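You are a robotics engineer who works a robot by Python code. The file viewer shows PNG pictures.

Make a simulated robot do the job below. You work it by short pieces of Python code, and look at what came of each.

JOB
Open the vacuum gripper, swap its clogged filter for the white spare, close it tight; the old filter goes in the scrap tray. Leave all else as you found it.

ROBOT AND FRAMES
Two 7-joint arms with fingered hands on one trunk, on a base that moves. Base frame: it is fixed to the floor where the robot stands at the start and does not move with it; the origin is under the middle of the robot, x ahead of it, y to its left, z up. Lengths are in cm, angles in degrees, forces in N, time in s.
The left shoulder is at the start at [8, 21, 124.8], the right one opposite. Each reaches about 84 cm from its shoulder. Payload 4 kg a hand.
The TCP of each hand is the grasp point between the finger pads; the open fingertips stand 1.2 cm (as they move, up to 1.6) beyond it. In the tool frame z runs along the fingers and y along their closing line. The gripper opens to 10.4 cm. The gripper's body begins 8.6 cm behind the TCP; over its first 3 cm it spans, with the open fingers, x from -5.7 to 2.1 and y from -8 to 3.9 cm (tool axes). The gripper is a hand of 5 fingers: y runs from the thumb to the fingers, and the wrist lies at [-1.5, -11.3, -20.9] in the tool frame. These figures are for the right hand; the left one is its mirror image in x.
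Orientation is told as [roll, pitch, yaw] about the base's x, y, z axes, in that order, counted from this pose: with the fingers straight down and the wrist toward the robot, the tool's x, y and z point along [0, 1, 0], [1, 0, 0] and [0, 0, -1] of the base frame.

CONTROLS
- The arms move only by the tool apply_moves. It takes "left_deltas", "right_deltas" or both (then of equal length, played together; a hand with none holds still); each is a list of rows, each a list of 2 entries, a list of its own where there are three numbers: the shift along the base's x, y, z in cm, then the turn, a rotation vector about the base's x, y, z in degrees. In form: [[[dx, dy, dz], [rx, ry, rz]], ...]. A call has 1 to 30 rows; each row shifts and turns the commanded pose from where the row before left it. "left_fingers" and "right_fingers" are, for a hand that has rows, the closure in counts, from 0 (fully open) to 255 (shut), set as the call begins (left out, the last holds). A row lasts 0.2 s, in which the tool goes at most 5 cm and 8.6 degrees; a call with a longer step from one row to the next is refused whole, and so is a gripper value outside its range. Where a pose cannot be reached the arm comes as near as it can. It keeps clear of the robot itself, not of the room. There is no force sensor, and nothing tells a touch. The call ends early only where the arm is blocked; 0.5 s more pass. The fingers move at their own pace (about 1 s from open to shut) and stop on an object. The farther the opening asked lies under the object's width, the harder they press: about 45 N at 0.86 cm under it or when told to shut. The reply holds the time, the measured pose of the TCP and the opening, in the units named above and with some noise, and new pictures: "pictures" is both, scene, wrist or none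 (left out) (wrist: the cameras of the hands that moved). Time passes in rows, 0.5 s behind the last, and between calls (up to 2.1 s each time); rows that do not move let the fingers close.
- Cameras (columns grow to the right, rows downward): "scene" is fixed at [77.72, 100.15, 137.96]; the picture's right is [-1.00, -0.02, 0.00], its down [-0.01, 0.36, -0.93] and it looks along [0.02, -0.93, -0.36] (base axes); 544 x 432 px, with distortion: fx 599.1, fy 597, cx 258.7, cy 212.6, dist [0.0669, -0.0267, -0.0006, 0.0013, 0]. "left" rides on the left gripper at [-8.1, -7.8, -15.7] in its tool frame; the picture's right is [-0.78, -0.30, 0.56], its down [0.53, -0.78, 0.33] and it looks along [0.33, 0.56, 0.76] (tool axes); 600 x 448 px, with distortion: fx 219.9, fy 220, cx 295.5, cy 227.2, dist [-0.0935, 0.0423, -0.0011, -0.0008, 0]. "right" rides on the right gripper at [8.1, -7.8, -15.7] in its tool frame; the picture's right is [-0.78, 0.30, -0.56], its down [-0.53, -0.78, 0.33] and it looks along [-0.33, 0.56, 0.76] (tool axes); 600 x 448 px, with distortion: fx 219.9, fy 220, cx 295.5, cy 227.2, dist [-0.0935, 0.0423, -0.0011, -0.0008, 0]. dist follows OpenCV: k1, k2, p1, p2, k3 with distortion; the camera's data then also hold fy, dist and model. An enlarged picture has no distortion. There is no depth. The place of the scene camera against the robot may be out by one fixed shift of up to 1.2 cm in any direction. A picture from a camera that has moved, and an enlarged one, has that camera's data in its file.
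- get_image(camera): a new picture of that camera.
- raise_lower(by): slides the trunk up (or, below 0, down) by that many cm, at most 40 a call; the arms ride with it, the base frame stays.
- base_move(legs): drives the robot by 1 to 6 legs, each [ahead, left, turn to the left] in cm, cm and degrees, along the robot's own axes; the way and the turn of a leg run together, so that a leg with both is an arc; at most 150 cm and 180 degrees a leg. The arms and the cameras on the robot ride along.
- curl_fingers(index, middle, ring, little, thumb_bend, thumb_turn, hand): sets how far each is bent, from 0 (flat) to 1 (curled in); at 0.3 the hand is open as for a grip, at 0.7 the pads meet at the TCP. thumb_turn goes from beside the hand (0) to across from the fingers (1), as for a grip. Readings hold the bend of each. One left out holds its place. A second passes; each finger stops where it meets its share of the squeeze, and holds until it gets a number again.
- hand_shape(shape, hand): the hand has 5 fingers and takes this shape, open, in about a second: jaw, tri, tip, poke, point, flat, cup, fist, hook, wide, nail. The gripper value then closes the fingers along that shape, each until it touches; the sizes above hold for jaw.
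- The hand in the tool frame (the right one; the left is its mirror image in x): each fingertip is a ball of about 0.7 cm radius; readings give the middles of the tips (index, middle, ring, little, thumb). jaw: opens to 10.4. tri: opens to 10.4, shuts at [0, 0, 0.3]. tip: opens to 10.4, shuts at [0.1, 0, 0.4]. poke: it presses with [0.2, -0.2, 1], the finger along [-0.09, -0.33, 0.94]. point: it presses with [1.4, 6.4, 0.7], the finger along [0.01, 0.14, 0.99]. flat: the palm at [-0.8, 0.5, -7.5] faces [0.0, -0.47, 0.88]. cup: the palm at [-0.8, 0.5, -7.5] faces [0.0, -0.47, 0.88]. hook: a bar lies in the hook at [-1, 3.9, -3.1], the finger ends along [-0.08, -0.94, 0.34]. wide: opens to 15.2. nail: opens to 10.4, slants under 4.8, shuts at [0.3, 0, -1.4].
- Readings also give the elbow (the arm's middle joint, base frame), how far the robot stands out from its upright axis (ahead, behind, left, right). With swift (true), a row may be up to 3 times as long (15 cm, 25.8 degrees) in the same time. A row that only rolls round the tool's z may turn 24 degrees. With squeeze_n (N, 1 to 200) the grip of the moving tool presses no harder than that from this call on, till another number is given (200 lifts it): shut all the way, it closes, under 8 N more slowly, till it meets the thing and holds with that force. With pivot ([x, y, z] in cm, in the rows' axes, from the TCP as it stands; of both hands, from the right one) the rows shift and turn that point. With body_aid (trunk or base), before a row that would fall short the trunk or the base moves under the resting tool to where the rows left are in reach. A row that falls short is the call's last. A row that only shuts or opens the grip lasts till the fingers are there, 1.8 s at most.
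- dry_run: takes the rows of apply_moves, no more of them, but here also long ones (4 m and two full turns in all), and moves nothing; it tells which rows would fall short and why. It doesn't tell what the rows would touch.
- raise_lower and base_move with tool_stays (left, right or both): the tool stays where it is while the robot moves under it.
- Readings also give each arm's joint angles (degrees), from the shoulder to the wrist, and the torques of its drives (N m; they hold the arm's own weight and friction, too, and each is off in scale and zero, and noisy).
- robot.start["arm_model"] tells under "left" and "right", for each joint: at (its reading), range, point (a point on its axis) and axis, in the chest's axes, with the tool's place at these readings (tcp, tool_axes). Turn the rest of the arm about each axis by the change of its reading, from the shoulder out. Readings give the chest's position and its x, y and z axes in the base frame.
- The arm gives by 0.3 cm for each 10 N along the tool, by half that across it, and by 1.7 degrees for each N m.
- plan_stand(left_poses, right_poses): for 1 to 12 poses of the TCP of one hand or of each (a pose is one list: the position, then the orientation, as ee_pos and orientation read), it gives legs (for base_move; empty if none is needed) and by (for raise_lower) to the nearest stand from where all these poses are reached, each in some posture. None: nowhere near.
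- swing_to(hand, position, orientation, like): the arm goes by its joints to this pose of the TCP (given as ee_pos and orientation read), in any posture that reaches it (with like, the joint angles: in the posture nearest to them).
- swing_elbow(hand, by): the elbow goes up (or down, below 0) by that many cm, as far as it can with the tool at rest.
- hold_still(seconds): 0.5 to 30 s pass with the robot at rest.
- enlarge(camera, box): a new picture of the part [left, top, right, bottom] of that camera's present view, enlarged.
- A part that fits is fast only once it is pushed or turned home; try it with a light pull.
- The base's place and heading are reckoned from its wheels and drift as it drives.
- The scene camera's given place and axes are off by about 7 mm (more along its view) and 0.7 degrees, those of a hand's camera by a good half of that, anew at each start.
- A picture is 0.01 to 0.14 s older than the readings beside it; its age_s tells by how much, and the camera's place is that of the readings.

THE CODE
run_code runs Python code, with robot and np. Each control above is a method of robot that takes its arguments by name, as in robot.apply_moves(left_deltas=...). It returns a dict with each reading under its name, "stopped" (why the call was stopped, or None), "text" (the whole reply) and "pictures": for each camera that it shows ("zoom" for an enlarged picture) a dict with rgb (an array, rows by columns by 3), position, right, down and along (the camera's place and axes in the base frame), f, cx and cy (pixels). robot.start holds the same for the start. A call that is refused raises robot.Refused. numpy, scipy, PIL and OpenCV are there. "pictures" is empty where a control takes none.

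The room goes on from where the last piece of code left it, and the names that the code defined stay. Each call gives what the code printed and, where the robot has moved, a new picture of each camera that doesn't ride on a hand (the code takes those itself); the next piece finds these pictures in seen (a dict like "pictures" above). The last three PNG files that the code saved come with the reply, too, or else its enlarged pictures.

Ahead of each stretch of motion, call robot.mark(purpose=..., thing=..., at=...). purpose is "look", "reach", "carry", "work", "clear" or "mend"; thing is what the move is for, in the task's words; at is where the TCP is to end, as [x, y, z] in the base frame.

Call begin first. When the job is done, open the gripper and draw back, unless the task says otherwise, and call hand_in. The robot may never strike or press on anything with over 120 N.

Request:
begin()

```text
The code runs in /workdir/runs/start0.
t: 0.0
left_ee_pos: [54.89, 7.81, 104.17]
left_orientation: [0.1, 0.0, 0.0]
left_grip_width: 10.36
left_shape: jaw
left_bend: [0.3, 0.3, 0.3, 0.3, 0.3, 0.97]
left_fingertips: [[-0.6, 5.83, 0.31], [1.07, 5.88, 0.42], [2.83, 5.92, 0.02], [4.26, 5.73, -1.86], [-0.07, -5.85, 0.13]]
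left_joint angles: [-13.4, 42.8, -6.3, 96.0, -7.5, -103.2, 15.3]
left_joint torques: [-0.06, 12.73, 0.17, 6.09, -0.26, 0.69, -0.13]
left_elbow: [26.6, 17.0, 101.4]
right_ee_pos: [39.4, -30.01, 102.26]
right_orientation: [0.0, 0.2, 0.0]
right_grip_width: 10.37
right_shape: jaw
right_bend: [0.3, 0.3, 0.3, 0.3, 0.3, 0.97]
right_fingertips: [[0.64, 5.82, 0.28], [-1.15, 5.97, 0.43], [-2.91, 5.91, -0.03], [-4.33, 5.65, -1.89], [-0.06, -5.92, 0.27]]
right_joint angles: [27.7, 21.3, 0.0, 128.9, 18.0, -115.3, -14.8]
right_joint torques: [0.38, 6.21, -0.03, 3.05, 0.22, 0.96, -0.04]
right_elbow: [15.98, -24.99, 96.31]
trunk travel left (down, up): [-62.3, 21.7]
robot x, y, heading: [-0.29, -0.09, 0.1]
stands out: [62.6, 27.0, 28.7, 36.1]
chest position: [0.32, -0.16, 124.87]
chest axes: [[1.0, 0.0, -0.0024], [0.0, 1.0, 0.0006], [0.0024, -0.0006, 1.0]]
at 0 s; pictures: scene
```

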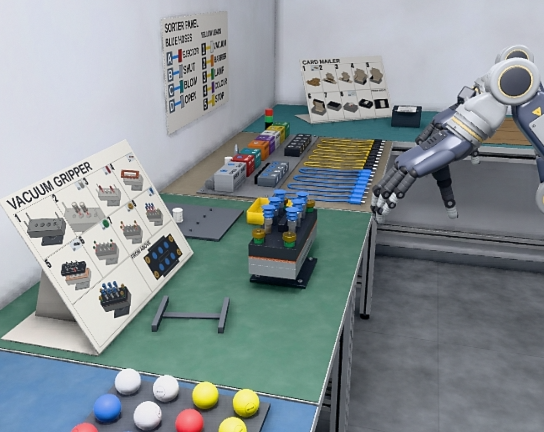

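```python
from PIL import Image
import json
def save(p,name,scale=1):
    im=Image.fromarray(np.asarray(p['rgb']).astype(np.uint8))
    if scale!=1: im=im.resize((int(im.width*scale),int(im.height*scale)),Image.LANCZOS)
    im.save(name)
r=robot.enlarge(camera='scene',box=[0,130,200,360]); save(r['pictures']['zoom'],'a.png')
r=robot.enlarge(camera='scene',box=[225,180,335,300]); save(r['pictures']['zoom'],'b.png')
r=robot.enlarge(camera='scene',box=[140,180,280,345]); save(r['pictures']['zoom'],'c.png')
print({k:(v.shape if k=='rgb' else v) for k,v in r['pictures']['zoom'].items()})
print(robot.start.keys())
print(robot.start['arm_model'])
```

```text
{'position': array([ 77.72, 100.15, 137.96]), 'right': array([-0.9998, -0.0188,  0.    ]), 'down': array([-0.0067,  0.3575, -0.9339]), 'along': array([ 0.0176, -0.9337, -0.3576]), 'f': 1578.6, 'cx': 400.0, 'cy': 86.0, 'age_s': 0.06, 'rgb': (435, 544, 3)}
dict_keys(['stopped', 'text', 't', 'left_ee_pos', 'left_orientation', 'left_grip_width', 'left_shape', 'left_bend', 'left_fingertips', 'left_joint angles', 'left_joint torques', 'left_elbow', 'right_ee_pos', 'right_orientation', 'right_grip_width', 'right_shape', 'right_bend', 'right_fingertips', 'right_joint angles', 'right_joint torques', 'right_elbow', 'trunk travel left (down, up)', 'robot x, y, heading', 'stands out', 'chest position', 'chest axes', 'pictures', 'arm_model'])
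{'left': {'at': [-13.38, 42.83, -6.31, 95.99, -7.53, -103.21, 15.31], 'range': [[-107.0, 107.0], [-66.0, 124.0], [-147.0, 147.0], [2.0, 147.0], [-164.0, 164.0], [-115.0, 115.0], [-172.0, 172.0]], 'point': [[7.69, 21.08, 7.02], [7.71, 21.07, 0.02], [13.67, 19.65, -6.57], [26.23, 16.89, -23.29], [30.62, 14.8, -14.78], [43.05, 9.55, 0.52], [47.29, 9.55, -5.05]], 'axis': [[-0.0024, 0.0006, 1.0], [-0.2313, -0.9729, 0.0], [-0.6631, 0.1577, 0.7318], [-0.3081, -0.9484, -0.0748], [-0.6093, 0.2571, -0.7501], [-0.2098, -0.9645, -0.1602], [-0.6051, -0.0006, 0.7961]], 'slides': [False, False, False, False, False, False, False], 'tcp': [54.49, 8.07, -20.35], 'tool_axes': [[-0.0004, 1.0, 0.0005], [1.0, 0.0004, 0.0042], [0.0042, 0.0005, -1.0]]}, 'right': {'at': [27.68, 21.3, 0.03, 128.93, 18.04, -115.31, -14.8], 'range': [[-107.0, 107.0], [-66.0, 124.0], [-147.0, 147.0], [2.0, 147.0], [-164.0, 164.0], [-115.0, 115.0], [-172.0, 172.0]], 'point': [[7.69, -20.92, 7.04], [7.71, -20.93, 0.04], [10.62, -22.45, -8.34], [15.77, -25.14, -28.62], [18.43, -26.54, -19.28], [27.36, -31.25, -1.55], [31.59, -31.25, -7.13]], 'axis': [[0.0024, -0.0006, -1.0], [-0.4645, -0.8856, -0.0006], [0.3238, -0.1692, -0.9309], [-0.4649, -0.8854, -0.0008], [0.4376, -0.2305, 0.8691], [-0.2037, -0.9669, -0.1539], [0.6046, -0.0006, -0.7965]], 'slides': [False, False, False, False, False, False, False], 'tcp': [38.78, -29.76, -22.44], 'tool_axes': [[0.0002, 1.0, -0.0006], [1.0, -0.0002, 0.0035], [0.0035, -0.0006, -1.0]]}}
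at 0 s; pictures: a.png, b.png, c.png
```

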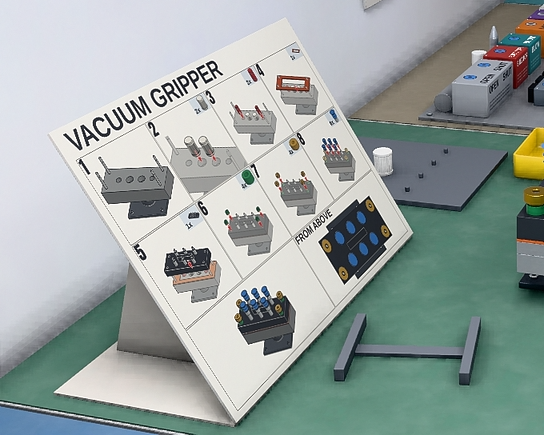

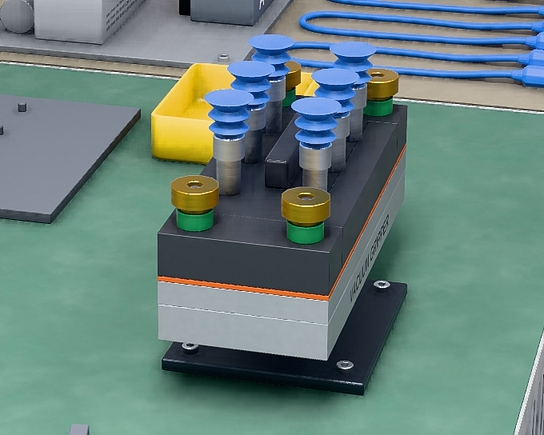

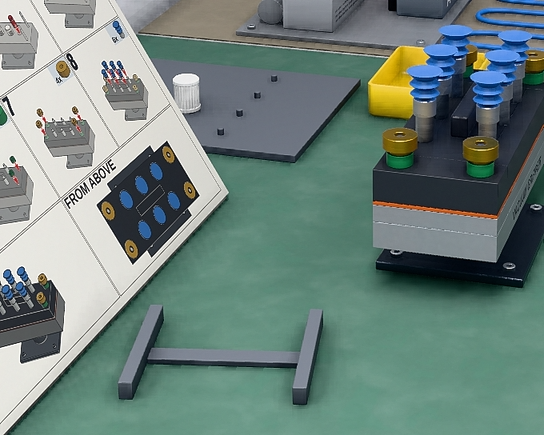

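```python
r=robot.enlarge(camera='scene',box=[15,165,105,255]); save(r['pictures']['zoom'],'a.png',1.6)
r=robot.enlarge(camera='scene',box=[80,145,170,235]); save(r['pictures']['zoom'],'b.png',1.6)
r=robot.enlarge(camera='scene',box=[50,215,140,305]); save(r['pictures']['zoom'],'c.png',1.6)
```

```text
at 0 s; pictures: a.png, b.png, c.png
```

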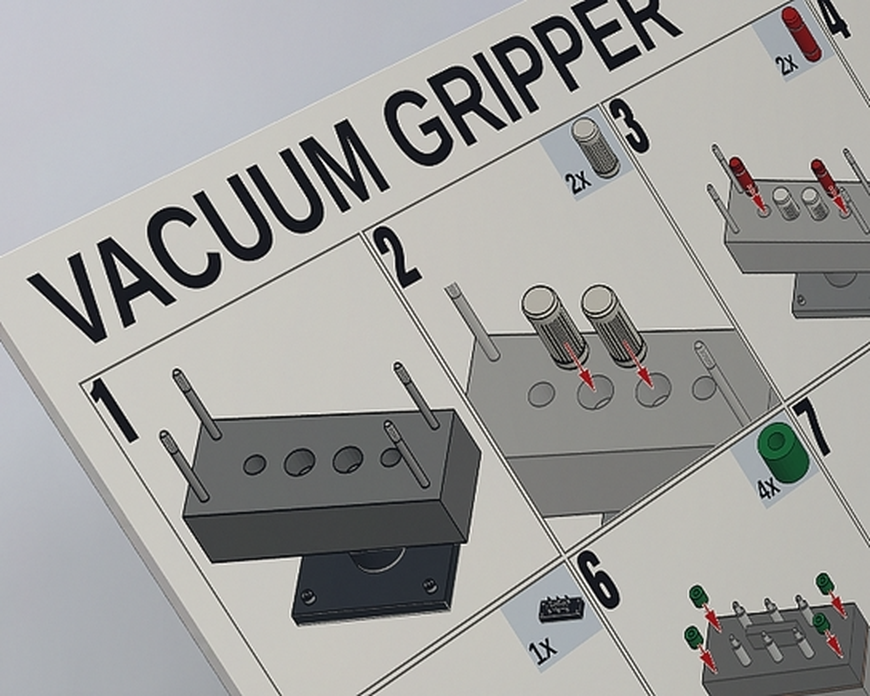

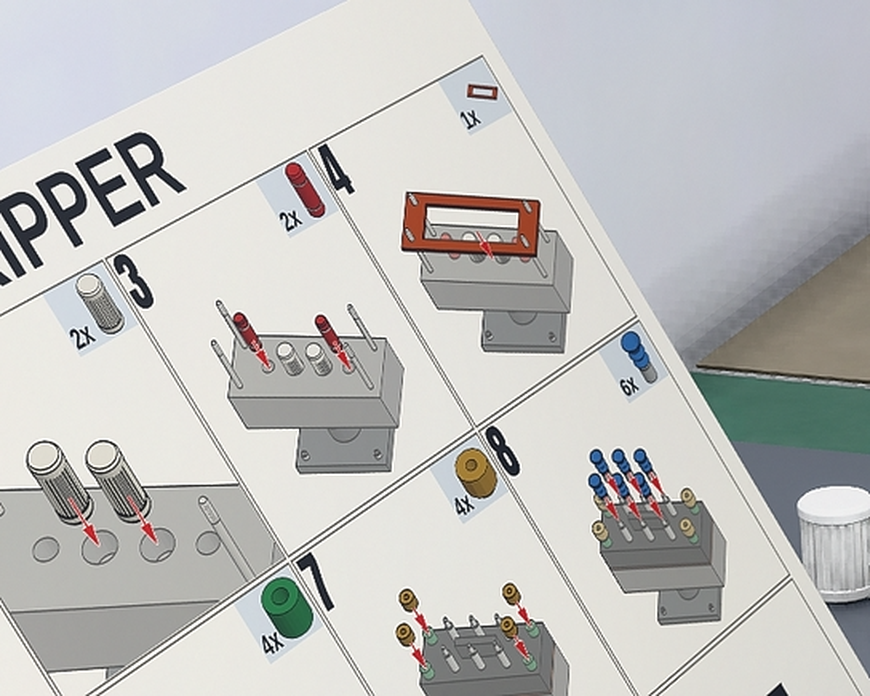

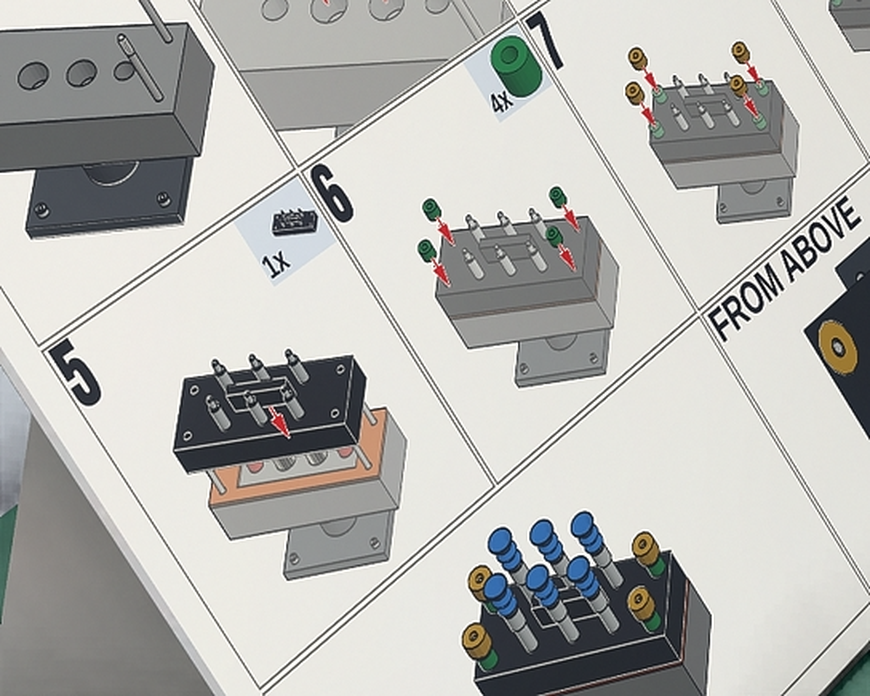

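```python
L0=robot.get_image(camera='left')['pictures']['left']; save(L0,'a.png',1.6)
R0=robot.get_image(camera='right')['pictures']['right']; save(R0,'b.png',1.6)
S0=robot.get_image(camera='scene')['pictures']['scene']; save(S0,'c.png',2)
for p in (L0,R0,S0): print({k:(v.shape if k=='rgb' else v) for k,v in p.items()})
```

```text
{'position': array([ 47.15,  -0.23, 120.01]), 'right': array([-0.2976, -0.7757, -0.5565]), 'down': array([-0.7776,  0.5351, -0.3301]), 'along': array([ 0.5539,  0.3345, -0.7624]), 'f': 219.9, 'cx': 295.5, 'cy': 227.2, 'fy': 220.0, 'dist': array([-0.0935,  0.0423, -0.0011, -0.0008,  0.    ]), 'model': 'radial', 'age_s': 0.044, 'rgb': (448, 600, 3)}
{'position': array([ 31.5 , -21.82, 117.82]), 'right': array([ 0.2971, -0.7766,  0.5555]), 'down': array([-0.7775, -0.5345, -0.3314]), 'along': array([ 0.5543, -0.3334, -0.7627]), 'f': 219.9, 'cx': 295.5, 'cy': 227.2, 'fy': 220.0, 'dist': array([-0.0935,  0.0423, -0.0011, -0.0008,  0.    ]), 'model': 'radial', 'age_s': 0.034, 'rgb': (448, 600, 3)}
{'position': array([ 77.72, 100.15, 137.96]), 'right': array([-0.9998, -0.0188,  0.    ]), 'down': array([-0.0067,  0.3575, -0.9339]), 'along': array([ 0.0176, -0.9337, -0.3576]), 'f': 599.1, 'cx': 258.7, 'cy': 212.6, 'fy': 597.0, 'dist': array([ 0.0669, -0.0267, -0.0006,  0.0013,  0.    ]), 'model': 'radial', 'age_s': 0.06, 'rgb': (432, 544, 3)}
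at 0 s; pictures: a.png, b.png, c.png
```

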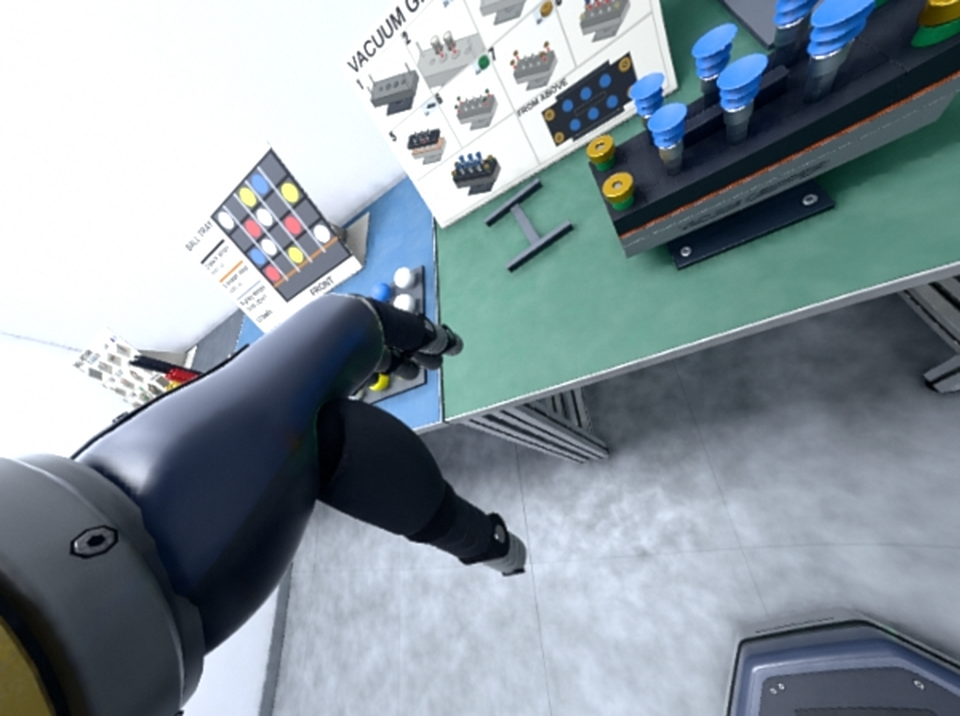

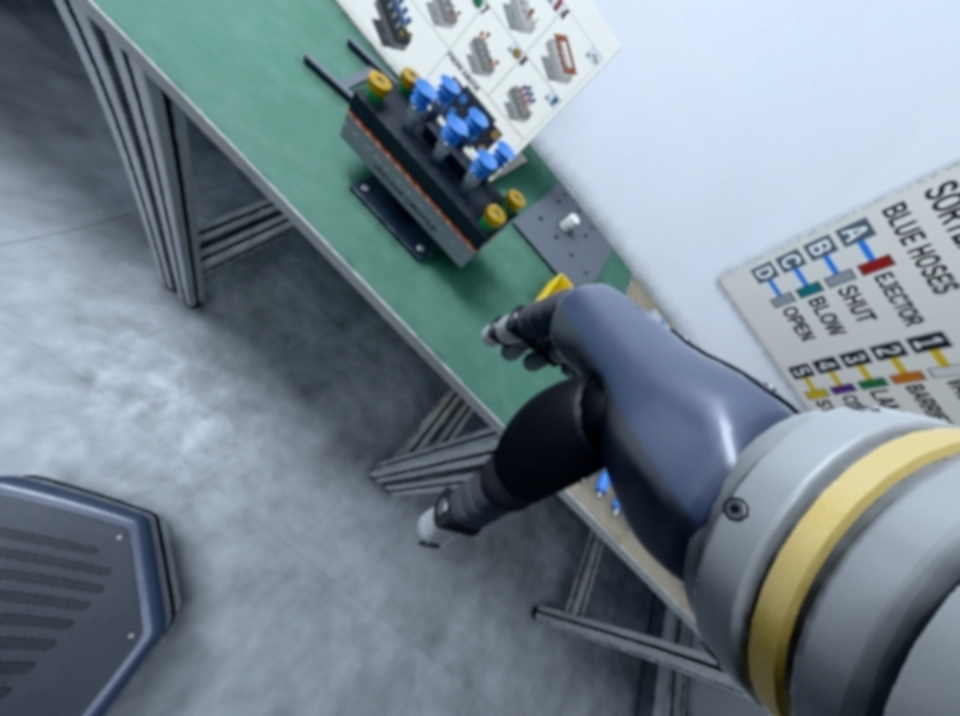

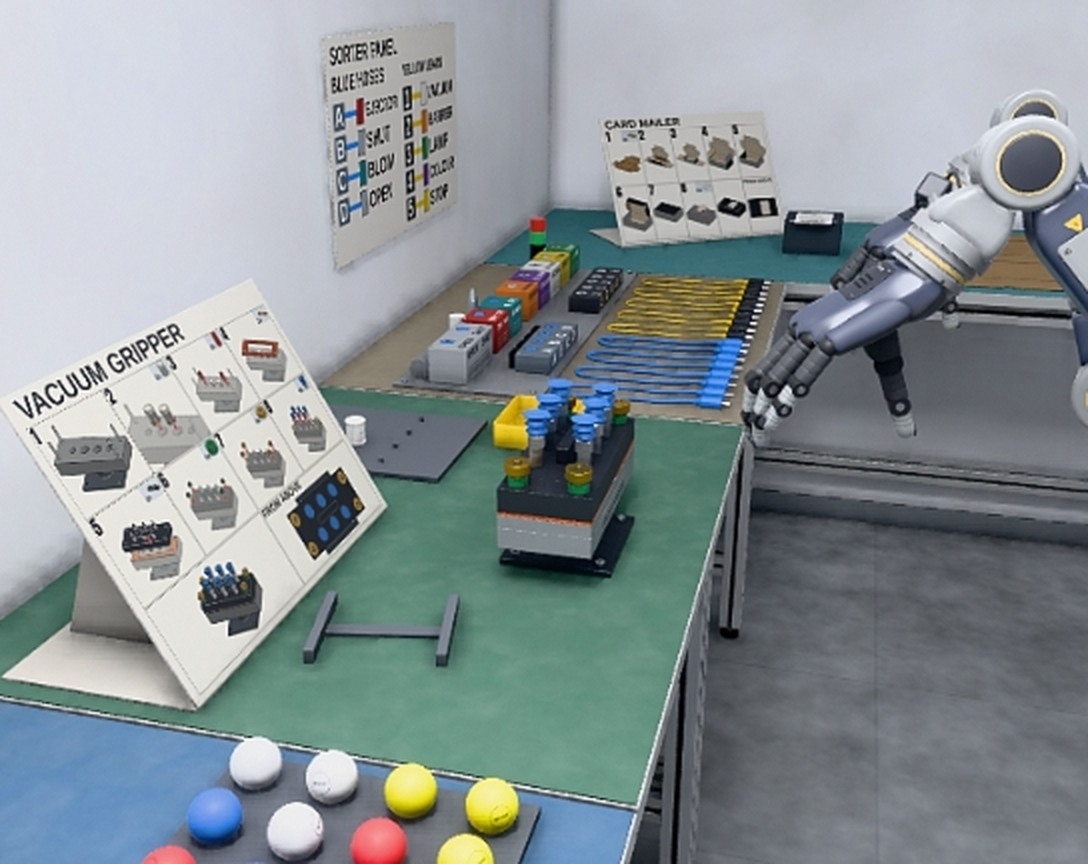

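```python
r=robot.enlarge(camera='left',box=[350,0,600,187]); save(r['pictures']['zoom'],'a.png',1.6); ZL1=r['pictures']['zoom']
r=robot.enlarge(camera='left',box=[200,0,430,172]); save(r['pictures']['zoom'],'b.png',1.6); ZL2=r['pictures']['zoom']
r=robot.enlarge(camera='right',box=[200,20,400,200]); save(r['pictures']['zoom'],'c.png',1.6); ZR1=r['pictures']['zoom']
for p in (ZL1,ZL2,ZR1): print({k:(v.shape if k=='rgb' else v) for k,v in p.items()})
```

```text
{'position': array([ 47.15,  -0.23, 120.01]), 'right': array([-0.2976, -0.7757, -0.5565]), 'down': array([-0.7776,  0.5351, -0.3301]), 'along': array([ 0.5539,  0.3345, -0.7624]), 'f': 496.0, 'cx': -112.3, 'cy': 537.9, 'age_s': 0.044, 'rgb': (447, 600, 3)}
{'position': array([ 47.15,  -0.23, 120.01]), 'right': array([-0.2976, -0.7757, -0.5565]), 'down': array([-0.7776,  0.5351, -0.3301]), 'along': array([ 0.5539,  0.3345, -0.7624]), 'f': 536.6, 'cx': 249.0, 'cy': 582.1, 'age_s': 0.044, 'rgb': (447, 600, 3)}
{'position': array([ 31.5 , -21.82, 117.82]), 'right': array([ 0.2971, -0.7766,  0.5555]), 'down': array([-0.7775, -0.5345, -0.3314]), 'along': array([ 0.5543, -0.3334, -0.7627]), 'f': 515.9, 'cx': 288.0, 'cy': 510.5, 'age_s': 0.034, 'rgb': (447, 600, 3)}
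at 0 s; pictures: a.png, b.png, c.png
```

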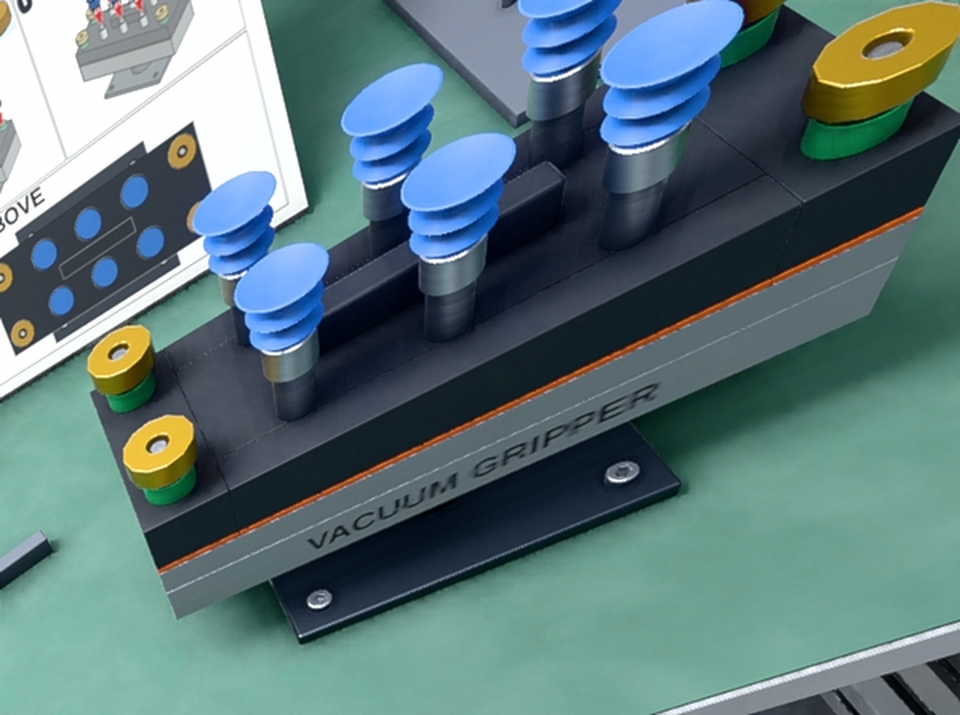

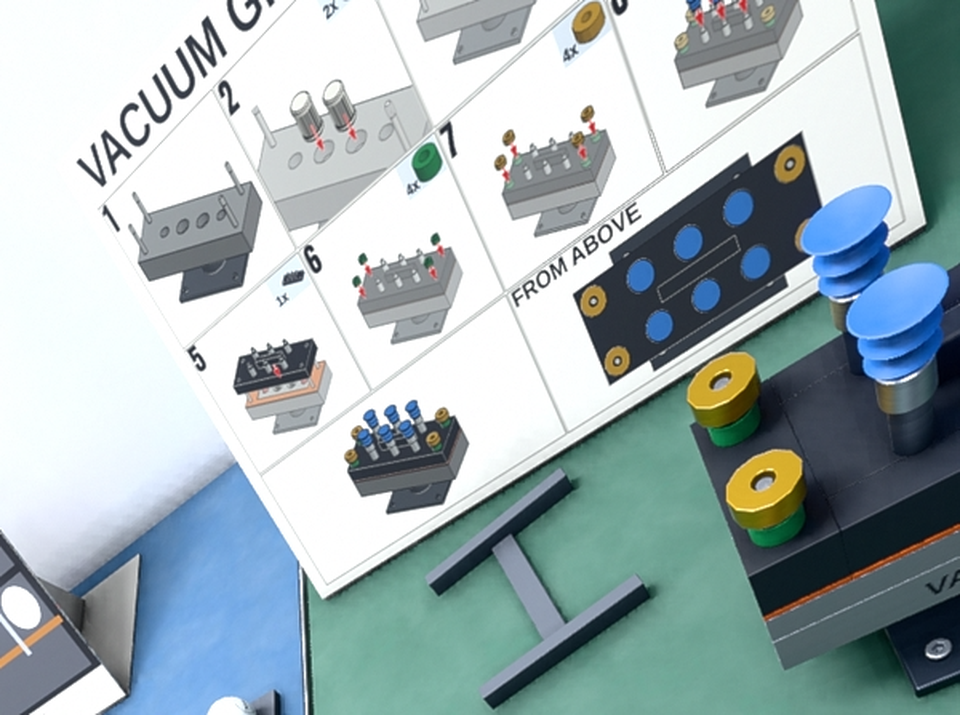

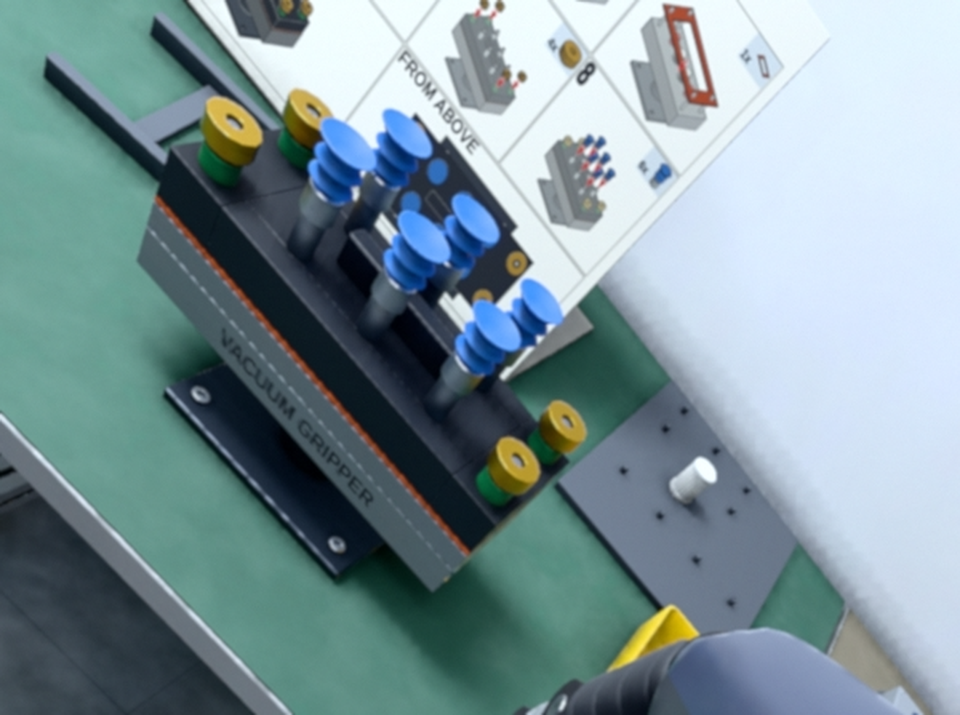

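```python
r=robot.enlarge(camera='scene',box=[160,175,270,262]); save(r['pictures']['zoom'],'a.png',1.8); ZS1=r['pictures']['zoom']
r=robot.enlarge(camera='scene',box=[240,183,325,255]); save(r['pictures']['zoom'],'b.png',1.8); ZS2=r['pictures']['zoom']
r=robot.enlarge(camera='scene',box=[125,222,205,292]); save(r['pictures']['zoom'],'c.png',1.8); ZS3=r['pictures']['zoom']
for p in (ZS1,ZS2,ZS3): print({k:(v.shape if k=='rgb' else v) for k,v in p.items()})
```

```text
{'position': array([ 77.72, 100.15, 137.96]), 'right': array([-0.9998, -0.0188,  0.    ]), 'down': array([-0.0067,  0.3575, -0.9339]), 'along': array([ 0.0176, -0.9337, -0.3576]), 'f': 2963.6, 'cx': 487.8, 'cy': 188.2, 'age_s': 0.06, 'rgb': (435, 544, 3)}
{'position': array([ 77.72, 100.15, 137.96]), 'right': array([-0.9998, -0.0188,  0.    ]), 'down': array([-0.0067,  0.3575, -0.9339]), 'along': array([ 0.0176, -0.9337, -0.3576]), 'f': 3611.1, 'cx': 128.7, 'cy': 178.8, 'age_s': 0.06, 'rgb': (435, 544, 3)}
{'position': array([ 77.72, 100.15, 137.96]), 'right': array([-0.9998, -0.0188,  0.    ]), 'down': array([-0.0067,  0.3575, -0.9339]), 'along': array([ 0.0176, -0.9337, -0.3576]), 'f': 3714.0, 'cx': 851.8, 'cy': -58.5, 'age_s': 0.06, 'rgb': (435, 544, 3)}
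at 0 s; pictures: a.png, b.png, c.png
```

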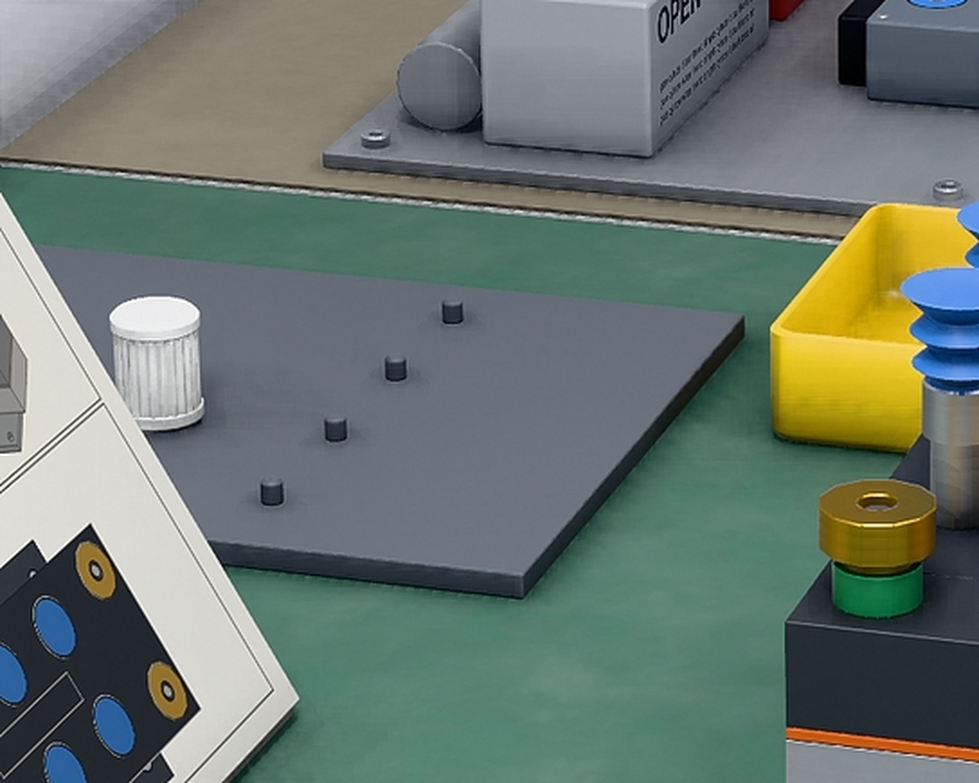

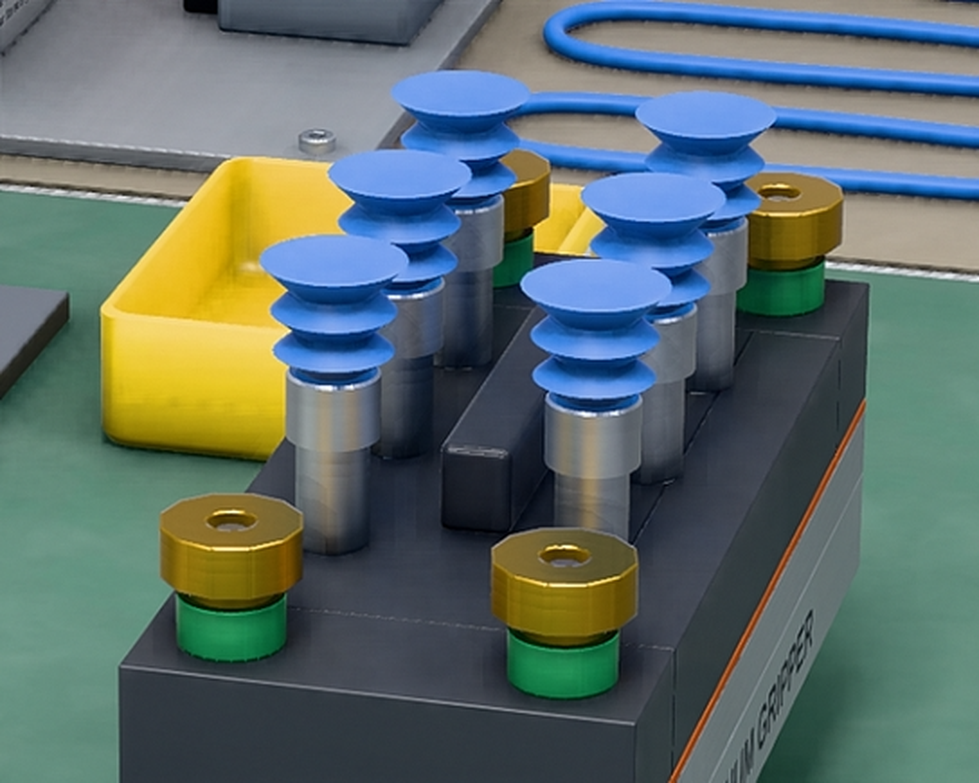

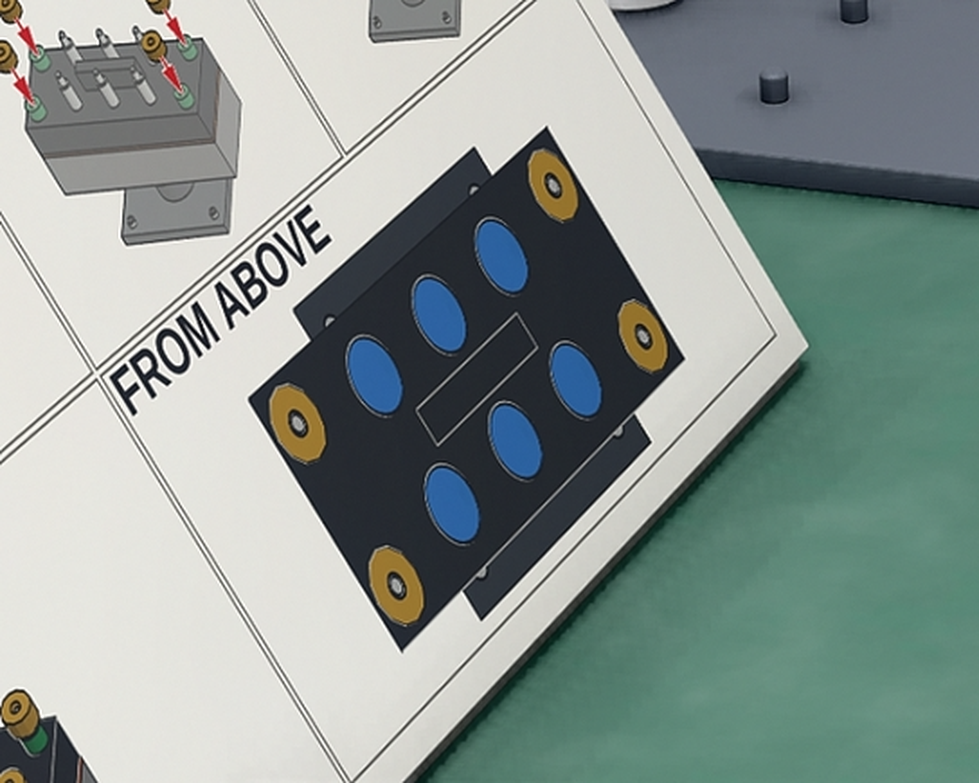

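```python
import cv2
from scipy.spatial.transform import Rotation as Rot
np.set_printoptions(precision=2,suppress=True,linewidth=160)
def ray(p,u,v,s=1):
    u=(u+0.5)/s-0.5; v=(v+0.5)/s-0.5
    fy=p.get('fy',p['f'])
    if p.get('dist') is not None:
        K=np.array([[p['f'],0,p['cx']],[0,fy,p['cy']],[0,0,1.]])
        x,y=cv2.undistortPointsIter(np.array([[[u,v]]],float),K,np.array(p['dist'],float),None,None,(3,100,1e-9))[0,0]
    else: x=(u-p['cx'])/p['f']; y=(v-p['cy'])/fy
    d=x*np.array(p['right'])+y*np.array(p['down'])+np.array(p['along'])
    return np.array(p['position'],float),d/np.linalg.norm(d)
def proj(p,X,s=1):
    X=np.atleast_2d(X)-np.array(p['position'])
    z=X@np.array(p['along']); x=X@np.array(p['right'])/z; y=X@np.array(p['down'])/z
    if p.get('dist') is not None:
        k1,k2,p1,p2,k3=p['dist']; r2=x*x+y*y; g=1+k1*r2+k2*r2**2+k3*r2**3
        x,y=x*g+2*p1*x*y+p2*(r2+2*x*x), y*g+p1*(r2+2*y*y)+2*p2*x*y
    uv=np.stack([x*p['f']+p['cx'],y*p.get('fy',p['f'])+p['cy']],1)
    return (uv+0.5)*s-0.5
def tri(*rs):
    A=np.zeros((3,3));b=np.zeros(3)
    for o,d in rs:
        M=np.eye(3)-np.outer(d,d);A+=M;b+=M@o
    X=np.linalg.solve(A,b)
    return X,np.array([np.linalg.norm(np.cross(X-o,d)) for o,d in rs])
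def onz(r,z):
    o,d=r; return o+d*(z-o[2])/d[2]
S=lambda u,v:ray(ZS2,u,v,1.8); Lz=lambda u,v:ray(ZL1,u,v,1.6); Rz=lambda u,v:ray(ZR1,u,v,1.6); S1=lambda u,v:ray(ZS1,u,v,1.8); L2=lambda u,v:ray(ZL2,u,v,1.6)
print('N1',tri(S(564,556),Lz(158,446),Rz(235,123)),tri(Lz(158,446),Rz(235,123)))
print('N2',tri(S(231,519),Lz(119,352),Rz(311,110)),tri(Lz(119,352),Rz(311,110)))
print('N3',tri(S(780,193),Lz(887,45),Rz(517,460)),tri(Lz(887,45),Rz(517,460)))
print('cup nearL',tri(S(596,285),Lz(281,276),Rz(347,144)))
print('cup nearM',tri(S(653,196),Lz(458,171),Rz(423,238)))
print('cup nearR',tri(S(705,114),Lz(672,42),Rz(496,326)))
print('cup farL',tri(S(334,260),Lz(235,202),Rz(406,134)))
print('cup farM',tri(S(399,173),Lz(392,100),Rz(474,219)))
print('cup farR',tri(S(461,92),Rz(540,302)))
print('spare',tri(S1(155,314),Rz(704,470)))
for a,b in [((272,482),(624,469)),((335,419),(660,515)),((395,358),(696,559)),((452,302),(731,602))]:
    print('peg',tri(S1(*a),Rz(*b)))
print('mat corner',tri(S1(523,576),Rz(557,484),Lz(516,114)))
```

```text
N1 (array([74.33, -9.02, 92.71]), array([1.15, 0.35, 0.83])) (array([74.2 , -9.22, 93.49]), array([0.23, 0.23]))
N2 (array([ 80.3 , -10.55,  92.77]), array([1.13, 0.48, 0.7 ])) (array([ 79.95, -10.73,  93.63]), array([0.1, 0.1]))
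N3 (array([ 68.97, -28.35,  92.96]), array([1.19, 0.67, 0.79])) (array([ 68.23, -28.03,  94.25]), array([0.1, 0.1]))
cup nearL (array([ 73.53, -14.04,  96.19]), array([1.19, 0.57, 0.69]))
cup nearM (array([ 72.18, -18.92,  96.22]), array([1.17, 0.59, 0.69]))
cup nearR (array([ 70.86, -23.75,  96.29]), array([1.19, 0.65, 0.72]))
cup farL (array([ 78.38, -15.35,  96.18]), array([1.18, 0.57, 0.66]))
cup farM (array([ 77.04, -20.15,  96.22]), array([1.16, 0.6 , 0.68]))
cup farR (array([ 75.78, -24.65,  96.05]), array([0.88, 0.88]))
spare (array([102.  , -46.21,  83.43]), array([0.87, 0.87]))
peg (array([ 97.96, -40.1 ,  80.62]), array([0.87, 0.87]))
peg (array([ 96.69, -44.95,  80.58]), array([0.82, 0.82]))
peg (array([ 95.42, -49.78,  80.63]), array([0.81, 0.81]))
peg (array([ 94.14, -54.59,  80.65]), array([0.81, 0.81]))
mat corner (array([ 90.46, -35.57,  80.04]), array([1.13, 0.78, 0.59]))
at 0 s; pictures: none, as the robot has not moved
```

```python
r=robot.enlarge(camera='scene',box=[360,140,480,235]); save(r['pictures']['zoom'],'a.png',1.8); ZS4=r['pictures']['zoom']
r=robot.enlarge(camera='scene',box=[140,235,330,345]); save(r['pictures']['zoom'],'b.png',1.8); ZS5=r['pictures']['zoom']
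r=robot.enlarge(camera='right',box=[290,90,410,200]); save(r['pictures']['zoom'],'c.png',1.6); ZR2=r['pictures']['zoom']
def Rtool(o):
    return Rot.from_euler('xyz',o,degrees=True).as_matrix()@np.array([[0,1,0],[1,0,0],[0,0,-1.]]).T
st=robot.start
for h in ('left','right'):
    R=Rtool(st[h+'_orientation']); T=np.array(st[h+'_ee_pos'])+np.array(st[h+'_fingertips'])@R.T
    print(h,T,proj(ZS4,T,1.8))
```

```text
left [[ 60.72   7.21 103.86]
 [ 60.77   8.88 103.75]
 [ 60.81  10.64 104.15]
 [ 60.62  12.07 106.04]
 [ 49.04   7.74 104.04]] [[108.75 535.42]
 [119.3  569.84]
 [133.28 582.36]
 [162.61 516.07]
 [704.51 539.9 ]]
right [[ 45.22 -29.37 101.96]
 [ 45.37 -31.16 101.81]
 [ 45.31 -32.92 102.27]
 [ 45.06 -34.34 104.13]
 [ 33.48 -30.07 102.01]] [[465.29 136.76]
 [444.48 124.37]
 [434.    91.2 ]
 [438.04  12.81]
 [895.23 130.14]]
at 0 s; pictures: a.png, b.png, c.png
```

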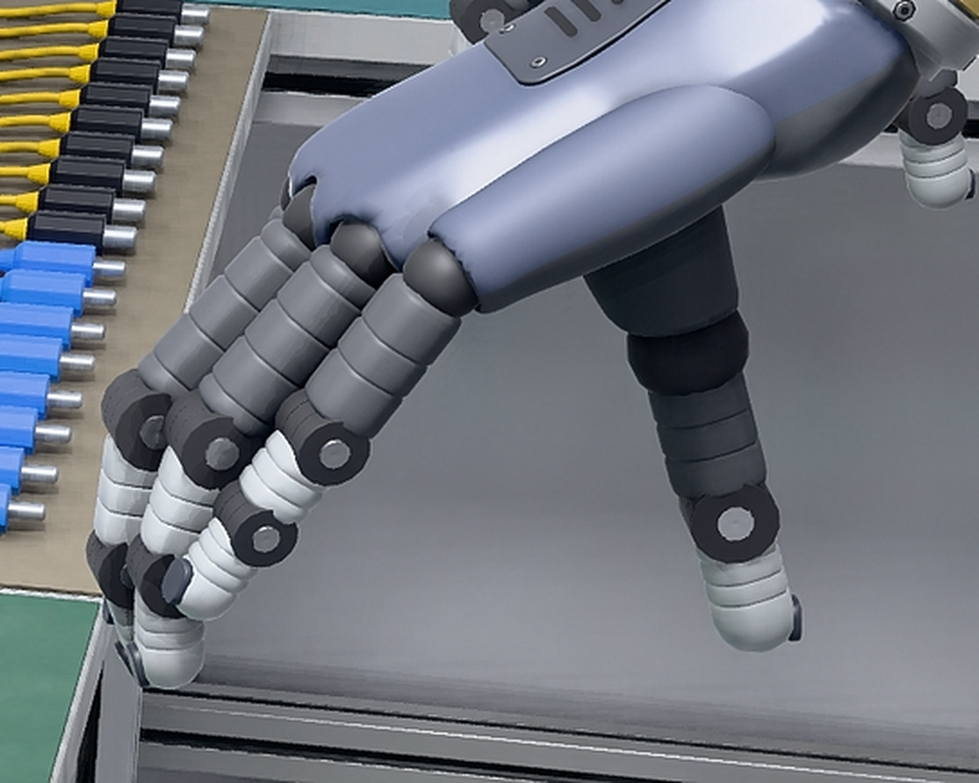

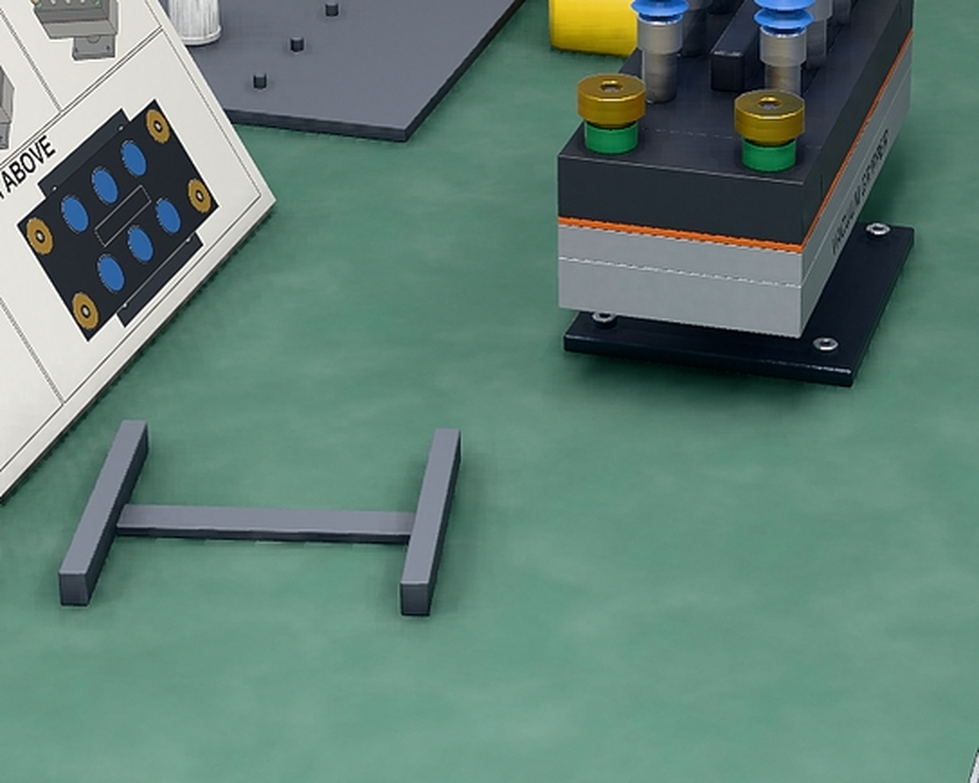

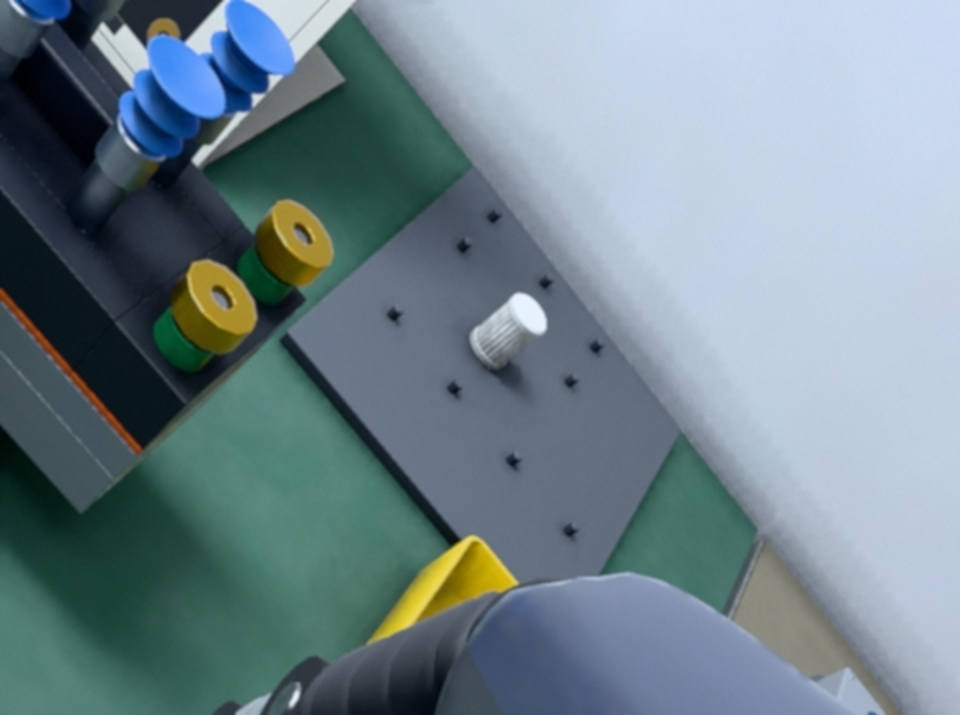

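```python
from scipy.optimize import least_squares
def adj(p,c):
    q=dict(p); R=Rot.from_rotvec(np.radians(c[3:6])).as_matrix()
    q['position']=np.array(p['position'])+c[:3]
    for k in('right','down','along'): q[k]=R@np.array(p[k])
    return q
cs={'S':(0,ZS2,1.8),'S1':(0,ZS1,1.8),'S4':(0,ZS4,1.8),'S5':(0,ZS5,1.8),'L':(1,ZL1,1.6),'L2':(1,ZL2,1.6),'R':(2,ZR1,1.6),'R2':(2,ZR2,1.6)}
pts={
'N1':[('S',564,556),('L',158,446),('R',235,123),('L2',765,482)],
'N2':[('S',231,519),('L',119,352),('R',311,110),('L2',723,382)],
'N3':[('S',780,193),('L',887,45),('R',517,460),('R2',222,297)],
'N4':[('R',566,423),('R2',302,233)],
'c1':[('S',596,285),('L',281,276),('R',347,144)],
'c2':[('S',653,196),('L',458,171),('R',423,238)],
'c3':[('S',705,114),('L',672,42),('R',496,326)],
'c4':[('S',334,260),('L',235,202),('R',406,134)],
'c5':[('S',399,173),('L',392,100),('R',474,219)],
'c6':[('S',461,92),('R',540,302)],
'spare':[('S1',155,314),('R2',527,314)],
'p1':[('S1',272,482),('R2',396,312)],'p2':[('S1',335,419),('R2',456,386)],'p3':[('S1',395,358),('R2',516,458)],'p4':[('S1',452,302),('R2',573,528)],
'mat':[('S1',523,576),('R2',287,334),('L',516,114)],
'sc1':[('S5',825,343),('L',319,598),('R',200,394)],
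'sc2':[('S5',877,229),('L',622,470),('R',337,544)],
'b1':[('S5',800,338),('L',176,618),('R',137,258)],
'h1':[('S5',429,586),('L2',487,698),('R',50,55)],
'h2':[('S5',85,574),('L2',433,582)],
'h3':[('S5',460,430),('L2',645,585)],
'h4':[('S5',147,422),('L2',567,479)],
}
tipsL=np.array(st['left_ee_pos'])+np.array(st['left_fingertips'])@Rtool(st['left_orientation']).T
tipsR=np.array(st['right_ee_pos'])+np.array(st['right_fingertips'])@Rtool(st['right_orientation']).T
known=[(tipsL[4],750,611),(tipsL[2],170,653),(tipsL[3],205,586),(tipsR[4],938,178)]
names=list(pts)
X0=[]
for n in names:
    rs=[ray(cs[c][1],u,v,cs[c][2]) for c,u,v in pts[n]]
    X0.append(tri(*rs)[0] if n!='N4' else np.array([74.5,-30,93.5]))
def res(x):
    C=x[:18].reshape(3,6); X=dict(zip(names,x[18:].reshape(-1,3))); out=[]
    out+=list(C[0,:3]/0.9)+list(C[0,3:]/0.5)
    for i in(1,2): out+=list(C[i,:3]/0.3)+list(C[i,3:]/0.35)
    for n in names:
        for c,u,v in pts[n]:
            i,p,s=cs[c]; out+=list((proj(adj(p,C[i]),X[n],s)[0]-[u,v])/(2.0 if i==0 else 1.5))
    for T,u,v in known: out+=list((proj(adj(ZS4,C[0]),T,1.8)[0]-[u,v])/7)
    for grp in (['N1','N2','N3','N4'],['c1','c2','c3','c4','c5','c6'],['p1','p2','p3','p4'],['h1','h2','h3','h4'],['sc1','sc2']):
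        z=np.array([X[n][2] for n in grp]); out+=list((z-z.mean())/0.03)
    return np.array(out)
sol=least_squares(res,np.r_[np.zeros(18),np.ravel(X0)],loss='soft_l1')
C0=sol.x[:18].reshape(3,6); P0=dict(zip(names,sol.x[18:].reshape(-1,3)))
print(C0,sol.cost)
for n in names: print(n,P0[n])
print(sol.fun)
```

```text
[[ 0.35 -1.61  0.73 -0.06 -0.    0.12]
 [ 0.59  0.18 -0.79 -0.21 -0.34  0.27]
 [-0.71 -0.06  0.12  0.04  0.07  0.34]] 23.441121121795216
N1 [74.36 -8.79 93.25]
N2 [ 80.35 -10.34  93.26]
N3 [ 69.38 -28.2   93.25]
N4 [ 75.45 -29.77  93.25]
c1 [ 73.71 -13.78  96.59]
c2 [ 72.46 -18.66  96.59]
c3 [ 71.23 -23.56  96.59]
c4 [ 78.54 -15.07  96.58]
c5 [ 77.31 -19.9   96.58]
c6 [ 76.06 -24.74  96.58]
spare [102.15 -46.29  84.01]
p1 [ 98.06 -40.17  81.26]
p2 [ 96.84 -45.02  81.26]
p3 [ 95.63 -49.94  81.26]
p4 [ 94.39 -54.77  81.26]
mat [ 90.6  -35.21  80.62]
sc1 [ 71.84 -12.68  81.12]
sc2 [ 69.07 -23.59  81.12]
b1 [73.19 -6.83 84.48]
h1 [86.41  5.74 81.2 ]
h2 [98.46  5.15 81.19]
h3 [85.98 -5.08 81.2 ]
h4 [97.95 -5.48 81.2 ]
[ 0.39 -1.79  0.81 -0.11 -0.01  0.23  1.95  0.61 -2.64 -0.59 -0.96  0.78 -2.37 -0.21  0.41  0.13  0.21  0.98  0.2   0.72  0.69 -1.05 -0.83 -0.89 -0.12 -0.63
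  0.47  0.93  0.04  0.03  1.15  0.25 -0.95 -0.6  -0.06 -0.18 -0.15 -0.54  0.15  0.13 -1.37  0.24  0.65 -1.08 -0.35  0.5  -0.22 -0.16  0.22  1.44  0.61  0.03
 -0.08 -0.05  0.19  0.46  0.54 -0.26  0.04 -0.55 -0.18  0.34  0.33  0.43 -0.08 -0.48  0.09  0.7   0.39 -0.1   0.21 -0.18 -0.44  0.08  0.51  0.33  0.04  0.02
  0.13 -0.11 -0.05 -0.15 -0.18  0.09  0.16  0.28  0.46 -0.28  0.2   0.13  0.43 -0.39 -0.02  0.2   0.09  0.06 -0.09  0.07 -0.09  0.17 -0.34 -0.22 -0.63 -0.19
  0.61  0.1  -0.16  0.7   0.46  0.12  0.14 -0.38  0.25 -0.01  0.04 -0.25 -0.13 -0.31 -1.02 -0.74  0.32  0.25 -0.87  0.18 -0.77 -0.87 -0.27  0.26 -1.61  2.19
 -0.15 -1.19 -0.24  0.68  0.24  0.87  0.02 -0.56  0.47  0.76 -0.38 -1.45  0.18 -0.25  0.4   0.09 -0.25  0.26 -0.53  0.05 -0.17  0.21 -0.04 -0.    0.25  0.02
 -0.01 -0.13 -0.07 -0.06 -0.04 -0.13  0.08  0.09  0.12 -0.22  0.12 -0.01  0.13 -0.13]
at 0 s; pictures: none, as the robot has not moved
```

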